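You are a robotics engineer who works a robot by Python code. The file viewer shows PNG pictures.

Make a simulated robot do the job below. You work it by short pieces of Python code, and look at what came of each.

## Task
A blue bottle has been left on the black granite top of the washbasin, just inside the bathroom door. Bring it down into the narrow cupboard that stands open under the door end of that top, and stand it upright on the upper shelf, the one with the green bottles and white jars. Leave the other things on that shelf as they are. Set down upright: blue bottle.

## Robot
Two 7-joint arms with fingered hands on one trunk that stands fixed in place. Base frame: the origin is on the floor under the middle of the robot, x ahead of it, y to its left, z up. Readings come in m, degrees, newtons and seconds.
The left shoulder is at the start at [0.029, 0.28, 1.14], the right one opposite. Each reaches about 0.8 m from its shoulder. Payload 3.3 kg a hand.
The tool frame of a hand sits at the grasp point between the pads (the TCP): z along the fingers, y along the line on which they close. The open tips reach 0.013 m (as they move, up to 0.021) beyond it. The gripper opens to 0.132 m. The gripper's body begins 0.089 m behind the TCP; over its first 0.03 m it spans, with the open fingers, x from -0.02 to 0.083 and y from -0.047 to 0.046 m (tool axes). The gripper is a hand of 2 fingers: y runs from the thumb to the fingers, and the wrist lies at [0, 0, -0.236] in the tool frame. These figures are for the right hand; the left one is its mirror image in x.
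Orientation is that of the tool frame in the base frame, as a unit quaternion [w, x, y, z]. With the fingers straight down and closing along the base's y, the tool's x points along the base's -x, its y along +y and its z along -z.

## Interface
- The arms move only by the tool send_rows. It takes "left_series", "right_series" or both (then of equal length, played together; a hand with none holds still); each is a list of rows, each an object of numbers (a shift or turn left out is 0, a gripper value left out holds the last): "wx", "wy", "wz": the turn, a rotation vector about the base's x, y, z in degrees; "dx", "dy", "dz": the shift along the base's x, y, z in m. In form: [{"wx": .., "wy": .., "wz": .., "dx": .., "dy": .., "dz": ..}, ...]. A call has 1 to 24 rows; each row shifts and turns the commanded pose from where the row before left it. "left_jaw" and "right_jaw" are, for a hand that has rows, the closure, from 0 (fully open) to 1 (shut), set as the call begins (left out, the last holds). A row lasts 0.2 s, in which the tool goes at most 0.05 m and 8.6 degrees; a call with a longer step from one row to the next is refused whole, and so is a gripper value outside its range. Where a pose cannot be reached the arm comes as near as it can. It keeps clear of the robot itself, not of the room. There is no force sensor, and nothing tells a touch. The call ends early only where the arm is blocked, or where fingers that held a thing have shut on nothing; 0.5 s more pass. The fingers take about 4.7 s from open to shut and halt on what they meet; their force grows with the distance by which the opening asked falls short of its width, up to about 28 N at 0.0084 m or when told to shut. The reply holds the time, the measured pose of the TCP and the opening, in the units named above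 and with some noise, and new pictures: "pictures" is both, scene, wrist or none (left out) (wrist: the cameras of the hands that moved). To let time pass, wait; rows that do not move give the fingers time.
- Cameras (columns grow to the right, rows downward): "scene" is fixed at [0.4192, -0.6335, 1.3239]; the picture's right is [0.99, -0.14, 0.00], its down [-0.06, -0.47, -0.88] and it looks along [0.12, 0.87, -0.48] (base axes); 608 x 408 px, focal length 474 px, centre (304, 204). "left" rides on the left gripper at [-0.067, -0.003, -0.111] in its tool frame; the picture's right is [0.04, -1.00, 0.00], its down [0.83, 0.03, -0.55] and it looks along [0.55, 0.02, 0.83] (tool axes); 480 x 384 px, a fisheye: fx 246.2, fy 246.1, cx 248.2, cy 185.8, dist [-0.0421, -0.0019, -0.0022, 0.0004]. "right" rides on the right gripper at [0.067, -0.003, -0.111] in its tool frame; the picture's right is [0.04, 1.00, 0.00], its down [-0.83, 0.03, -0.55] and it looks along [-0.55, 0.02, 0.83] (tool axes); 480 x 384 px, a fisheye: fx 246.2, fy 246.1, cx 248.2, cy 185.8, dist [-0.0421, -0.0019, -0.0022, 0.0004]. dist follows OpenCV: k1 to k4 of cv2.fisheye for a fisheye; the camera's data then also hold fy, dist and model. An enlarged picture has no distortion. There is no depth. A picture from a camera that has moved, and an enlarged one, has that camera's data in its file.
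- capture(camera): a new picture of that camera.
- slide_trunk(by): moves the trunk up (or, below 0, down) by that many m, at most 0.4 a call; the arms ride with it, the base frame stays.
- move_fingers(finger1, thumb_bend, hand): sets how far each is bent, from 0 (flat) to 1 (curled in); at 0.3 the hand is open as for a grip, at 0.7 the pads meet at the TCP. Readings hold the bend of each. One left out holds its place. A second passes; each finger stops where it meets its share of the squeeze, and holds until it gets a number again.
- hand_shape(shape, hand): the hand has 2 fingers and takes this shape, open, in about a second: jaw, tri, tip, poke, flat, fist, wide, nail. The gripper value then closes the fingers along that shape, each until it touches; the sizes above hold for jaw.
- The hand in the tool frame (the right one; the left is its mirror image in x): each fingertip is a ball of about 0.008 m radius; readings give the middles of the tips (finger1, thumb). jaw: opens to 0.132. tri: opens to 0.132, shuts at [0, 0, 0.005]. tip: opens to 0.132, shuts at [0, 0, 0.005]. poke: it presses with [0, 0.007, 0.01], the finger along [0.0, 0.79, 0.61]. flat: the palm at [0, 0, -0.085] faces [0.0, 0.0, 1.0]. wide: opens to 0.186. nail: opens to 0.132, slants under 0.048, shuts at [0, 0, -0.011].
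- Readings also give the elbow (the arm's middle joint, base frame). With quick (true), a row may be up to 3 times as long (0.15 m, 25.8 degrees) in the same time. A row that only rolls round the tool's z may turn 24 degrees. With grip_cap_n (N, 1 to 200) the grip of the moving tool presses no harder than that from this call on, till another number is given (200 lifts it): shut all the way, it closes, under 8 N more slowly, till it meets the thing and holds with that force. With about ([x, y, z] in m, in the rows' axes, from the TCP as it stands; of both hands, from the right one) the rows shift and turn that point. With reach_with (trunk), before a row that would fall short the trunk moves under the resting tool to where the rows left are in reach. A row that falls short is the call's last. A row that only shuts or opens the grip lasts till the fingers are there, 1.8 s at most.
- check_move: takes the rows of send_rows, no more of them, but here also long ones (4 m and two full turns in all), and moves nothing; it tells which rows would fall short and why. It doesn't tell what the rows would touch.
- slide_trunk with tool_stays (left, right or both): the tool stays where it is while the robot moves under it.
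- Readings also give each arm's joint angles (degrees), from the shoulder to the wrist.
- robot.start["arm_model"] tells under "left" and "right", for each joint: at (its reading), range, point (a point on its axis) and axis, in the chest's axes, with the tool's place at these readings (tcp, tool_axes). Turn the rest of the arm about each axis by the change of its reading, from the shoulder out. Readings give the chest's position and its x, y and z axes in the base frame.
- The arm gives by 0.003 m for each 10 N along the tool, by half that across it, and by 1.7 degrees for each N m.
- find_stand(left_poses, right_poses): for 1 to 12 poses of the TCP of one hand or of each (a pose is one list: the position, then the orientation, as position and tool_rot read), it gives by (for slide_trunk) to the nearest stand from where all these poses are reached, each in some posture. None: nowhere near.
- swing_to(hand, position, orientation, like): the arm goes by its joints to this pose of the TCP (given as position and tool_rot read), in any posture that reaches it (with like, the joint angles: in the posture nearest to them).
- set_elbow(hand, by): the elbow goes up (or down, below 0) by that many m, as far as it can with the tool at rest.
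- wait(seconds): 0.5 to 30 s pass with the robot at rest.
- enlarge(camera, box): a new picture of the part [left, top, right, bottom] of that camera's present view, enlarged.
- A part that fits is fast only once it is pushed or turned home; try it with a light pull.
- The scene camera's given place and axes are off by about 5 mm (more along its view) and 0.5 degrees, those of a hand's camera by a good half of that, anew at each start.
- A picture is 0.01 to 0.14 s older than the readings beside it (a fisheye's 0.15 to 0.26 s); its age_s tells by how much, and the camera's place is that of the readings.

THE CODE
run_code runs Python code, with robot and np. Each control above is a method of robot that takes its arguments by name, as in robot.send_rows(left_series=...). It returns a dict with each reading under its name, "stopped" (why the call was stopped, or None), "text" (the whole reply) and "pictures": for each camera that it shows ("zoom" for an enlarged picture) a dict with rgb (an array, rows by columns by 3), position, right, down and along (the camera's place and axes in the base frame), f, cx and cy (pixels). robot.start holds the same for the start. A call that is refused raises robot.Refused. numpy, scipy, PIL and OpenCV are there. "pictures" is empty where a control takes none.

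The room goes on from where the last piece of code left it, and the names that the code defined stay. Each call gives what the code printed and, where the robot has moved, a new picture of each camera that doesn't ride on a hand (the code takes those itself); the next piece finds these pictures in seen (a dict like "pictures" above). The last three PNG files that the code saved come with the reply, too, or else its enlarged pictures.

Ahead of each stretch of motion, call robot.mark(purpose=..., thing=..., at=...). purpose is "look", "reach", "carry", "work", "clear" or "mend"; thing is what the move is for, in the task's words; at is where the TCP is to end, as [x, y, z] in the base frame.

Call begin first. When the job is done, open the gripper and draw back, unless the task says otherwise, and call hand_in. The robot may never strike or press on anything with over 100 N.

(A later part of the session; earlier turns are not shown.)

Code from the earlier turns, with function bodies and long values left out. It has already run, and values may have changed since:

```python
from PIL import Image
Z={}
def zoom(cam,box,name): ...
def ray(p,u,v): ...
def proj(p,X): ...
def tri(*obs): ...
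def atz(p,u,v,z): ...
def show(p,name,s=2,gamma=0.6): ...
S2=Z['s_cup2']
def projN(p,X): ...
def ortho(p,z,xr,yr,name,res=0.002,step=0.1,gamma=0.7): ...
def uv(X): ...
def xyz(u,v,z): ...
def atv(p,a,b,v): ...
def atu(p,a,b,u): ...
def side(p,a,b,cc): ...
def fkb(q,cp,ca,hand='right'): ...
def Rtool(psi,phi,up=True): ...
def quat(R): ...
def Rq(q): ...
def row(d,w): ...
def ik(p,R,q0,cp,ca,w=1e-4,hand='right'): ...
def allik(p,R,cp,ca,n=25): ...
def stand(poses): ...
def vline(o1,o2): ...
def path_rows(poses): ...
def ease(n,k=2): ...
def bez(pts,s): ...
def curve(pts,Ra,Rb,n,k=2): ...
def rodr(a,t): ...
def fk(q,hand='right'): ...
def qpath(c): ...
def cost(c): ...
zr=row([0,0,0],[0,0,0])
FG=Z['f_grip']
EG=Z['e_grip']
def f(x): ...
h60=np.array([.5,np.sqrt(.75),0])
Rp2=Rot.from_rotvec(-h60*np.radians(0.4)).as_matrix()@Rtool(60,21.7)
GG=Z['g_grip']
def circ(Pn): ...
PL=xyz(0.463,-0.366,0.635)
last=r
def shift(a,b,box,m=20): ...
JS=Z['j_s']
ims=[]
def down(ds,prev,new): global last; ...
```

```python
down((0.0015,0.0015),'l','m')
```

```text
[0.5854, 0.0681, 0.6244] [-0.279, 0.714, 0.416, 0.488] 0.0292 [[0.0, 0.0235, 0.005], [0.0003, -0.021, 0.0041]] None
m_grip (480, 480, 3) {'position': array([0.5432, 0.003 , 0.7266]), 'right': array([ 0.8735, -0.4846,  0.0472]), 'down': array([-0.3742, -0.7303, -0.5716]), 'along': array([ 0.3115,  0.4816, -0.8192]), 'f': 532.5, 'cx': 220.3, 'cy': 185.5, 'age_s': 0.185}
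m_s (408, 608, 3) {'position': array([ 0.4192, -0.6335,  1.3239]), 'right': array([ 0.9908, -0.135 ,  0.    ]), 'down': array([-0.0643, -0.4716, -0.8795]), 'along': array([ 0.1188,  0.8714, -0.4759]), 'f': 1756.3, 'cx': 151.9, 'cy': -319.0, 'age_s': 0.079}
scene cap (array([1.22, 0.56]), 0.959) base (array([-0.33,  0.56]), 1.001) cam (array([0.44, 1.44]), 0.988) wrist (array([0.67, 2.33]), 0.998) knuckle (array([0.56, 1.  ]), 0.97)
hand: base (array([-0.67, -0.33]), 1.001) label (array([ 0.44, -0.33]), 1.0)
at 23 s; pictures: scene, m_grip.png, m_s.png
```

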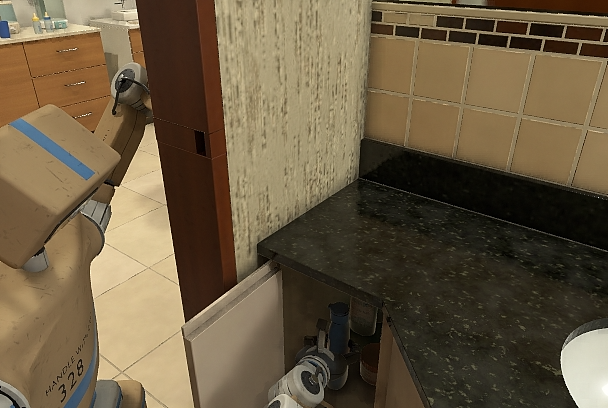

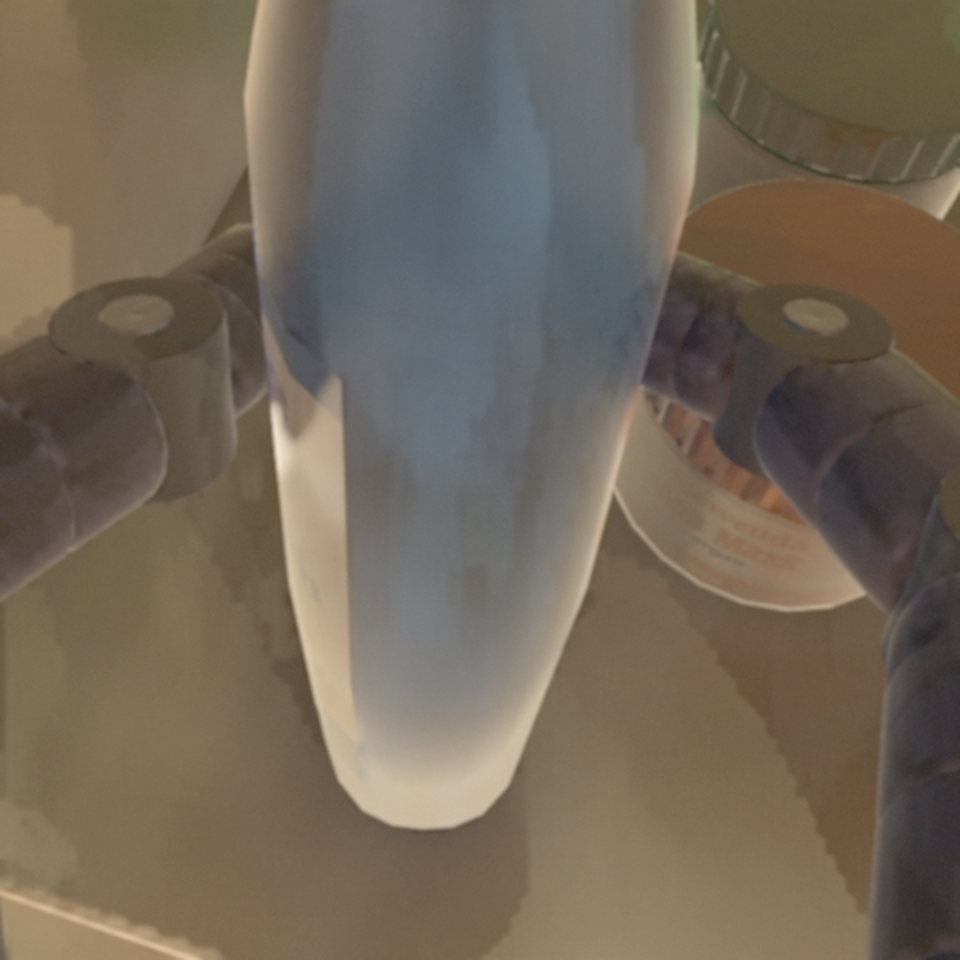

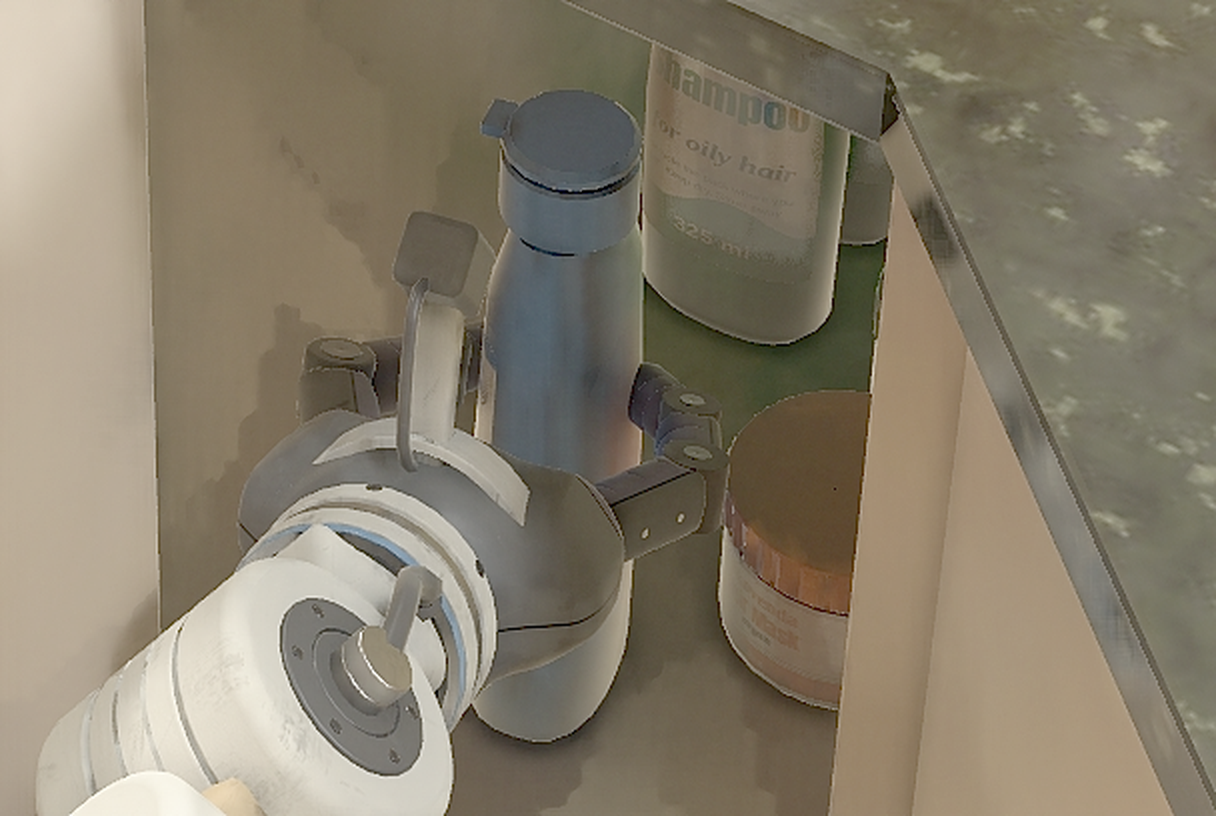

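```python
BACK=xyz(0.29,-0.412,0.66)
robot.mark(purpose='clear',thing='blue bottle',at=[float(a) for a in BACK])
r=robot.send_rows(right_series=[zr],right_jaw=0.42);print(r['text']);last=r
C5=robot.capture(camera='right')['pictures']['right'];show(C5,'n_r',gamma=0.6)
p=zoom('scene',[300,290,390,400],'n_s'); show(p,'n_s',gamma=0.5)
pm=np.array(last['right_position'])
rows4=path_rows(curve([pm,pm-0.08*h60+[0,0,0.008],BACK],Rp2,Rp2,9,2))
print(robot.check_move(right_series=rows4)['text'])
```

```text
t: 24.5
left_position: [0.3281, 0.2998, 0.763]
left_tool_rot: [-0.114, 0.0, 0.993, 0.0]
left_finger_gap: 0.1321
left_shape: jaw
left_bend: [0.3, 0.3]
left_fingertips: [[0.0, 0.074, 0.0057], [0.0001, -0.0755, 0.0046]]
left_joint angles: [170.2, 32.7, -129.7, 111.6, -83.7, 59.3, -121.2]
left_elbow: [0.2013, 0.4171, 1.0596]
right_position: [0.5855, 0.068, 0.6198]
right_tool_rot: [-0.278, 0.716, 0.416, 0.487]
right_finger_gap: 0.0753
right_shape: jaw
right_bend: [0.47, 0.48]
right_fingertips: [[0.0002, 0.0456, 0.0053], [0.0001, -0.0478, 0.0045]]
right_joint angles: [66.3, 11.6, -46.5, 84.1, -41.1, -20.4, 141.4]
right_elbow: [0.3114, -0.3187, 0.6673]
right joints allow a turn about the tool's z of: [60.0, -360.0]
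trunk travel left (down, up): [-0.122, 0.639]
chest position: [0.0611, 0.0006, 0.8395]
chest axes: [[0.9613, -0.0002, -0.2756], [0.0, 1.0, -0.0008], [0.2756, 0.0007, 0.9613]]
n_s (408, 608, 3) {'position': array([ 0.4192, -0.6335,  1.3239]), 'right': array([ 0.9908, -0.135 ,  0.    ]), 'down': array([-0.0643, -0.4716, -0.8795]), 'along': array([ 0.1188,  0.8714, -0.4759]), 'f': 1756.3, 'cx': 151.9, 'cy': -319.0, 'age_s': 0.082}
every row is in reach
right fingertips at the last pose, as now bent (base frame): [[0.538, -0.105, 0.66], [0.457, -0.059, 0.66]]
at 25 s; pictures: scene, n_r.png, n_s.png
```

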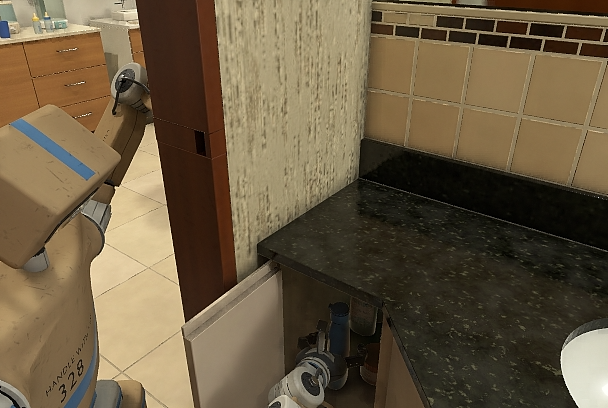

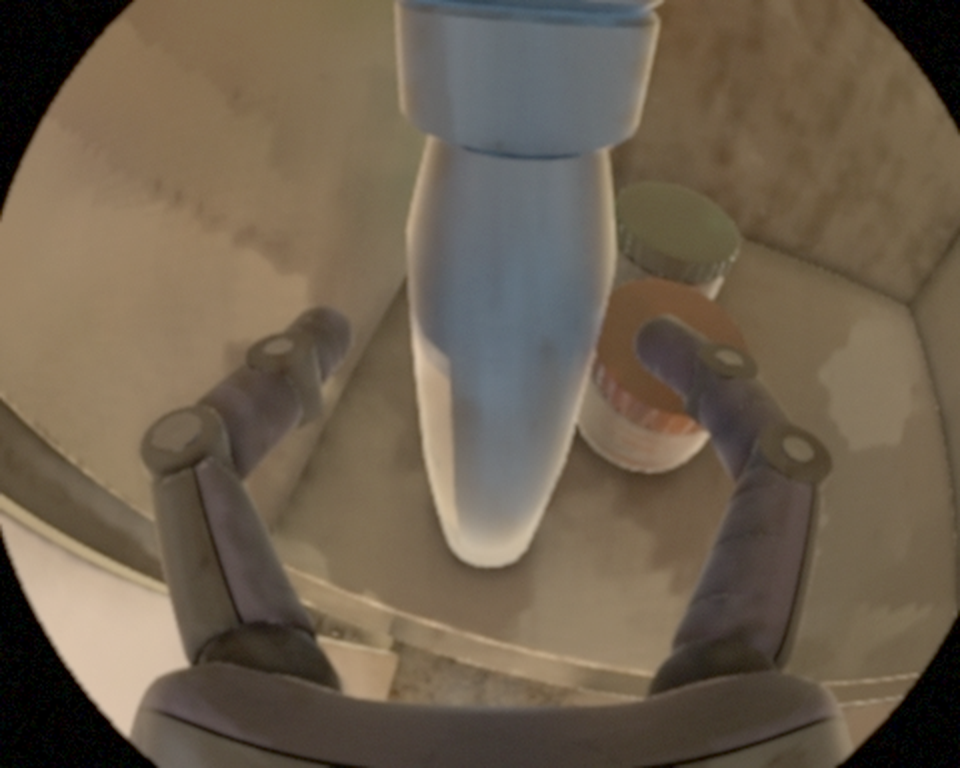

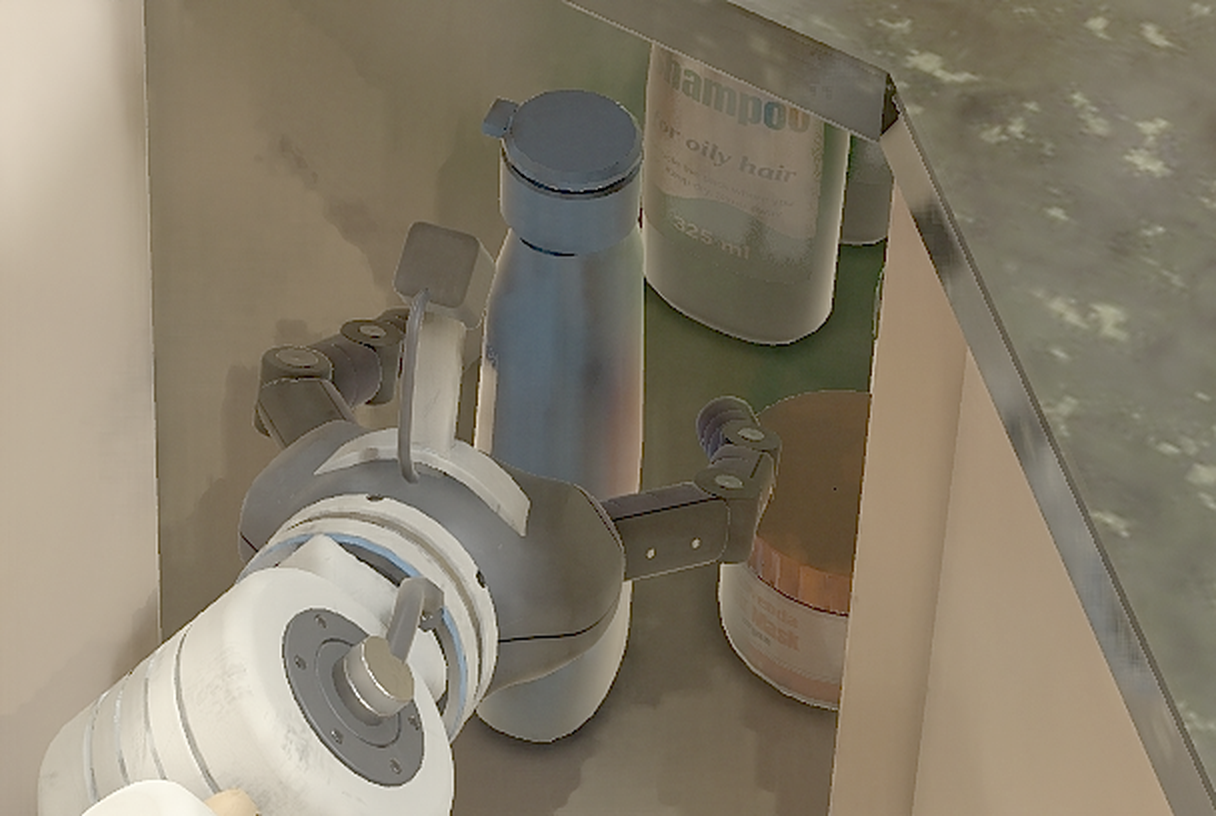

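```python
r=robot.send_rows(right_series=rows4);print(r['text']);last=r
C6=robot.capture(camera='right')['pictures']['right'];show(C6,'o_r',gamma=0.6)
p=zoom('scene',[240,230,440,408],'o_s'); show(p,'o_s')
for nm,b in [('green',[690,400,770,490]),('jar',[700,520,785,715]),('door',[20,250,200,440])]: print(nm,shift(S2,Z['o_s'],b))
```

```text
t: 26.8
left_position: [0.3275, 0.3, 0.7635]
left_tool_rot: [-0.114, 0.0, 0.993, 0.0]
left_finger_gap: 0.1321
left_shape: jaw
left_bend: [0.3, 0.3]
left_fingertips: [[0.0, 0.074, 0.0057], [0.0001, -0.0755, 0.0046]]
left_joint angles: [170.0, 32.7, -129.8, 111.5, -83.6, 59.2, -121.2]
left_elbow: [0.2041, 0.4204, 1.058]
right_position: [0.4957, -0.0864, 0.6604]
right_tool_rot: [-0.278, 0.716, 0.415, 0.487]
right_finger_gap: 0.0753
right_shape: jaw
right_bend: [0.47, 0.48]
right_fingertips: [[0.0002, 0.0456, 0.0053], [0.0001, -0.0478, 0.0045]]
right_joint angles: [56.0, 43.4, -33.2, 121.6, -51.2, -13.1, 163.0]
right_elbow: [0.2379, -0.468, 0.6809]
right joints allow a turn about the tool's z of: [10.0, -340.0]
trunk travel left (down, up): [-0.122, 0.639]
chest position: [0.062, -0.0005, 0.8399]
chest axes: [[0.9615, 0.0, -0.2748], [0.0, 1.0, 0.0001], [0.2748, -0.0001, 0.9615]]
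o_s (408, 608, 3) {'position': array([ 0.4192, -0.6335,  1.3239]), 'right': array([ 0.9908, -0.135 ,  0.    ]), 'down': array([-0.0643, -0.4716, -0.8795]), 'along': array([ 0.1188,  0.8714, -0.4759]), 'f': 1085.4, 'cx': 221.5, 'cy': -59.6, 'age_s': 0.07}
green (array([-0.11,  0.22]), 0.962)
jar (array([-0.11,  0.11]), 0.974)
door (array([ 0.44, -0.56]), 0.997)
at 27 s; pictures: scene, o_r.png, o_s.png
```

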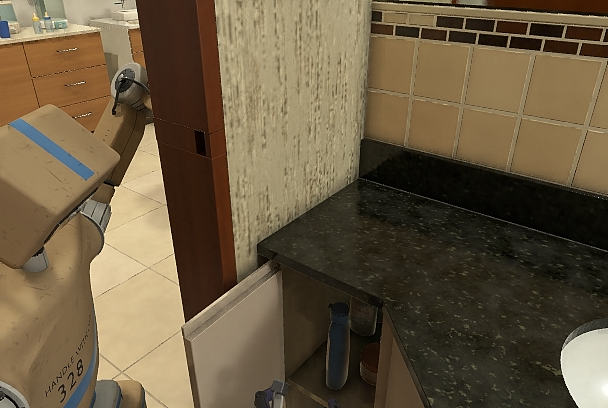

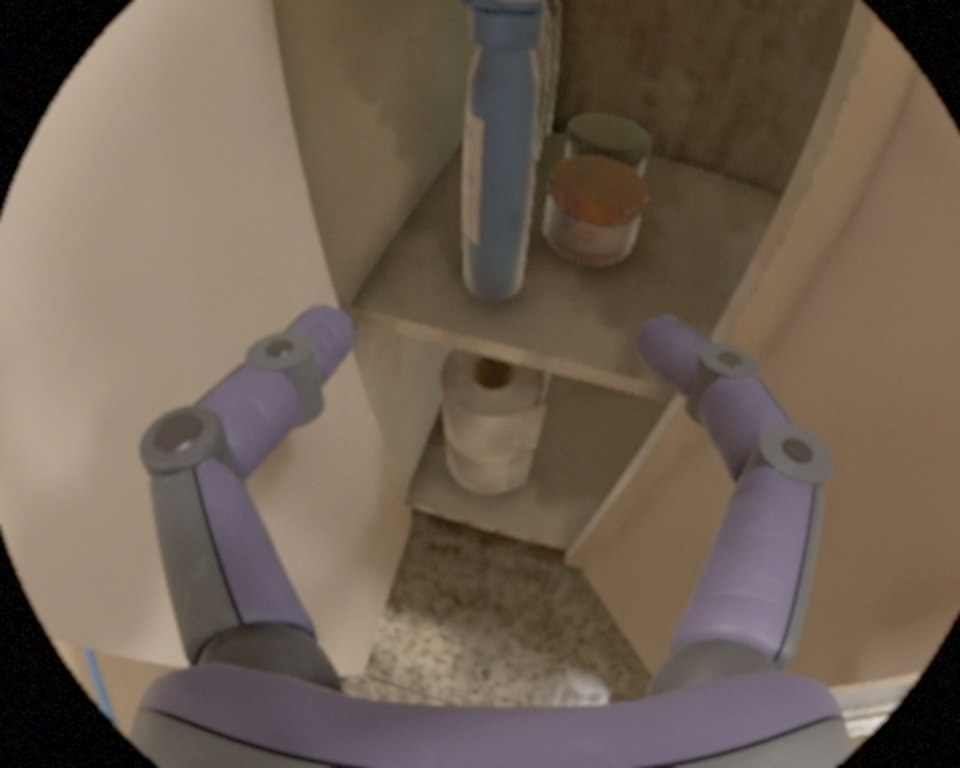

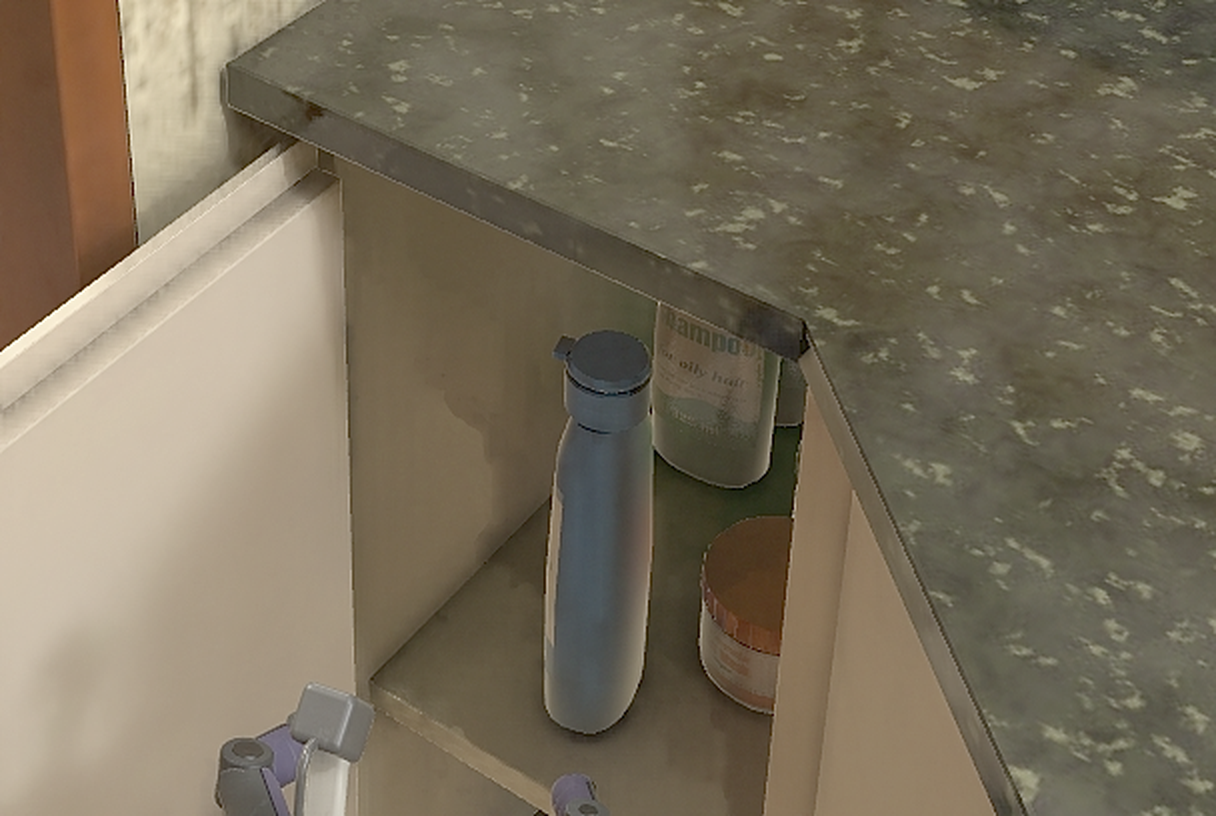

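Request:
hand_in()

```text
Handed in.
```

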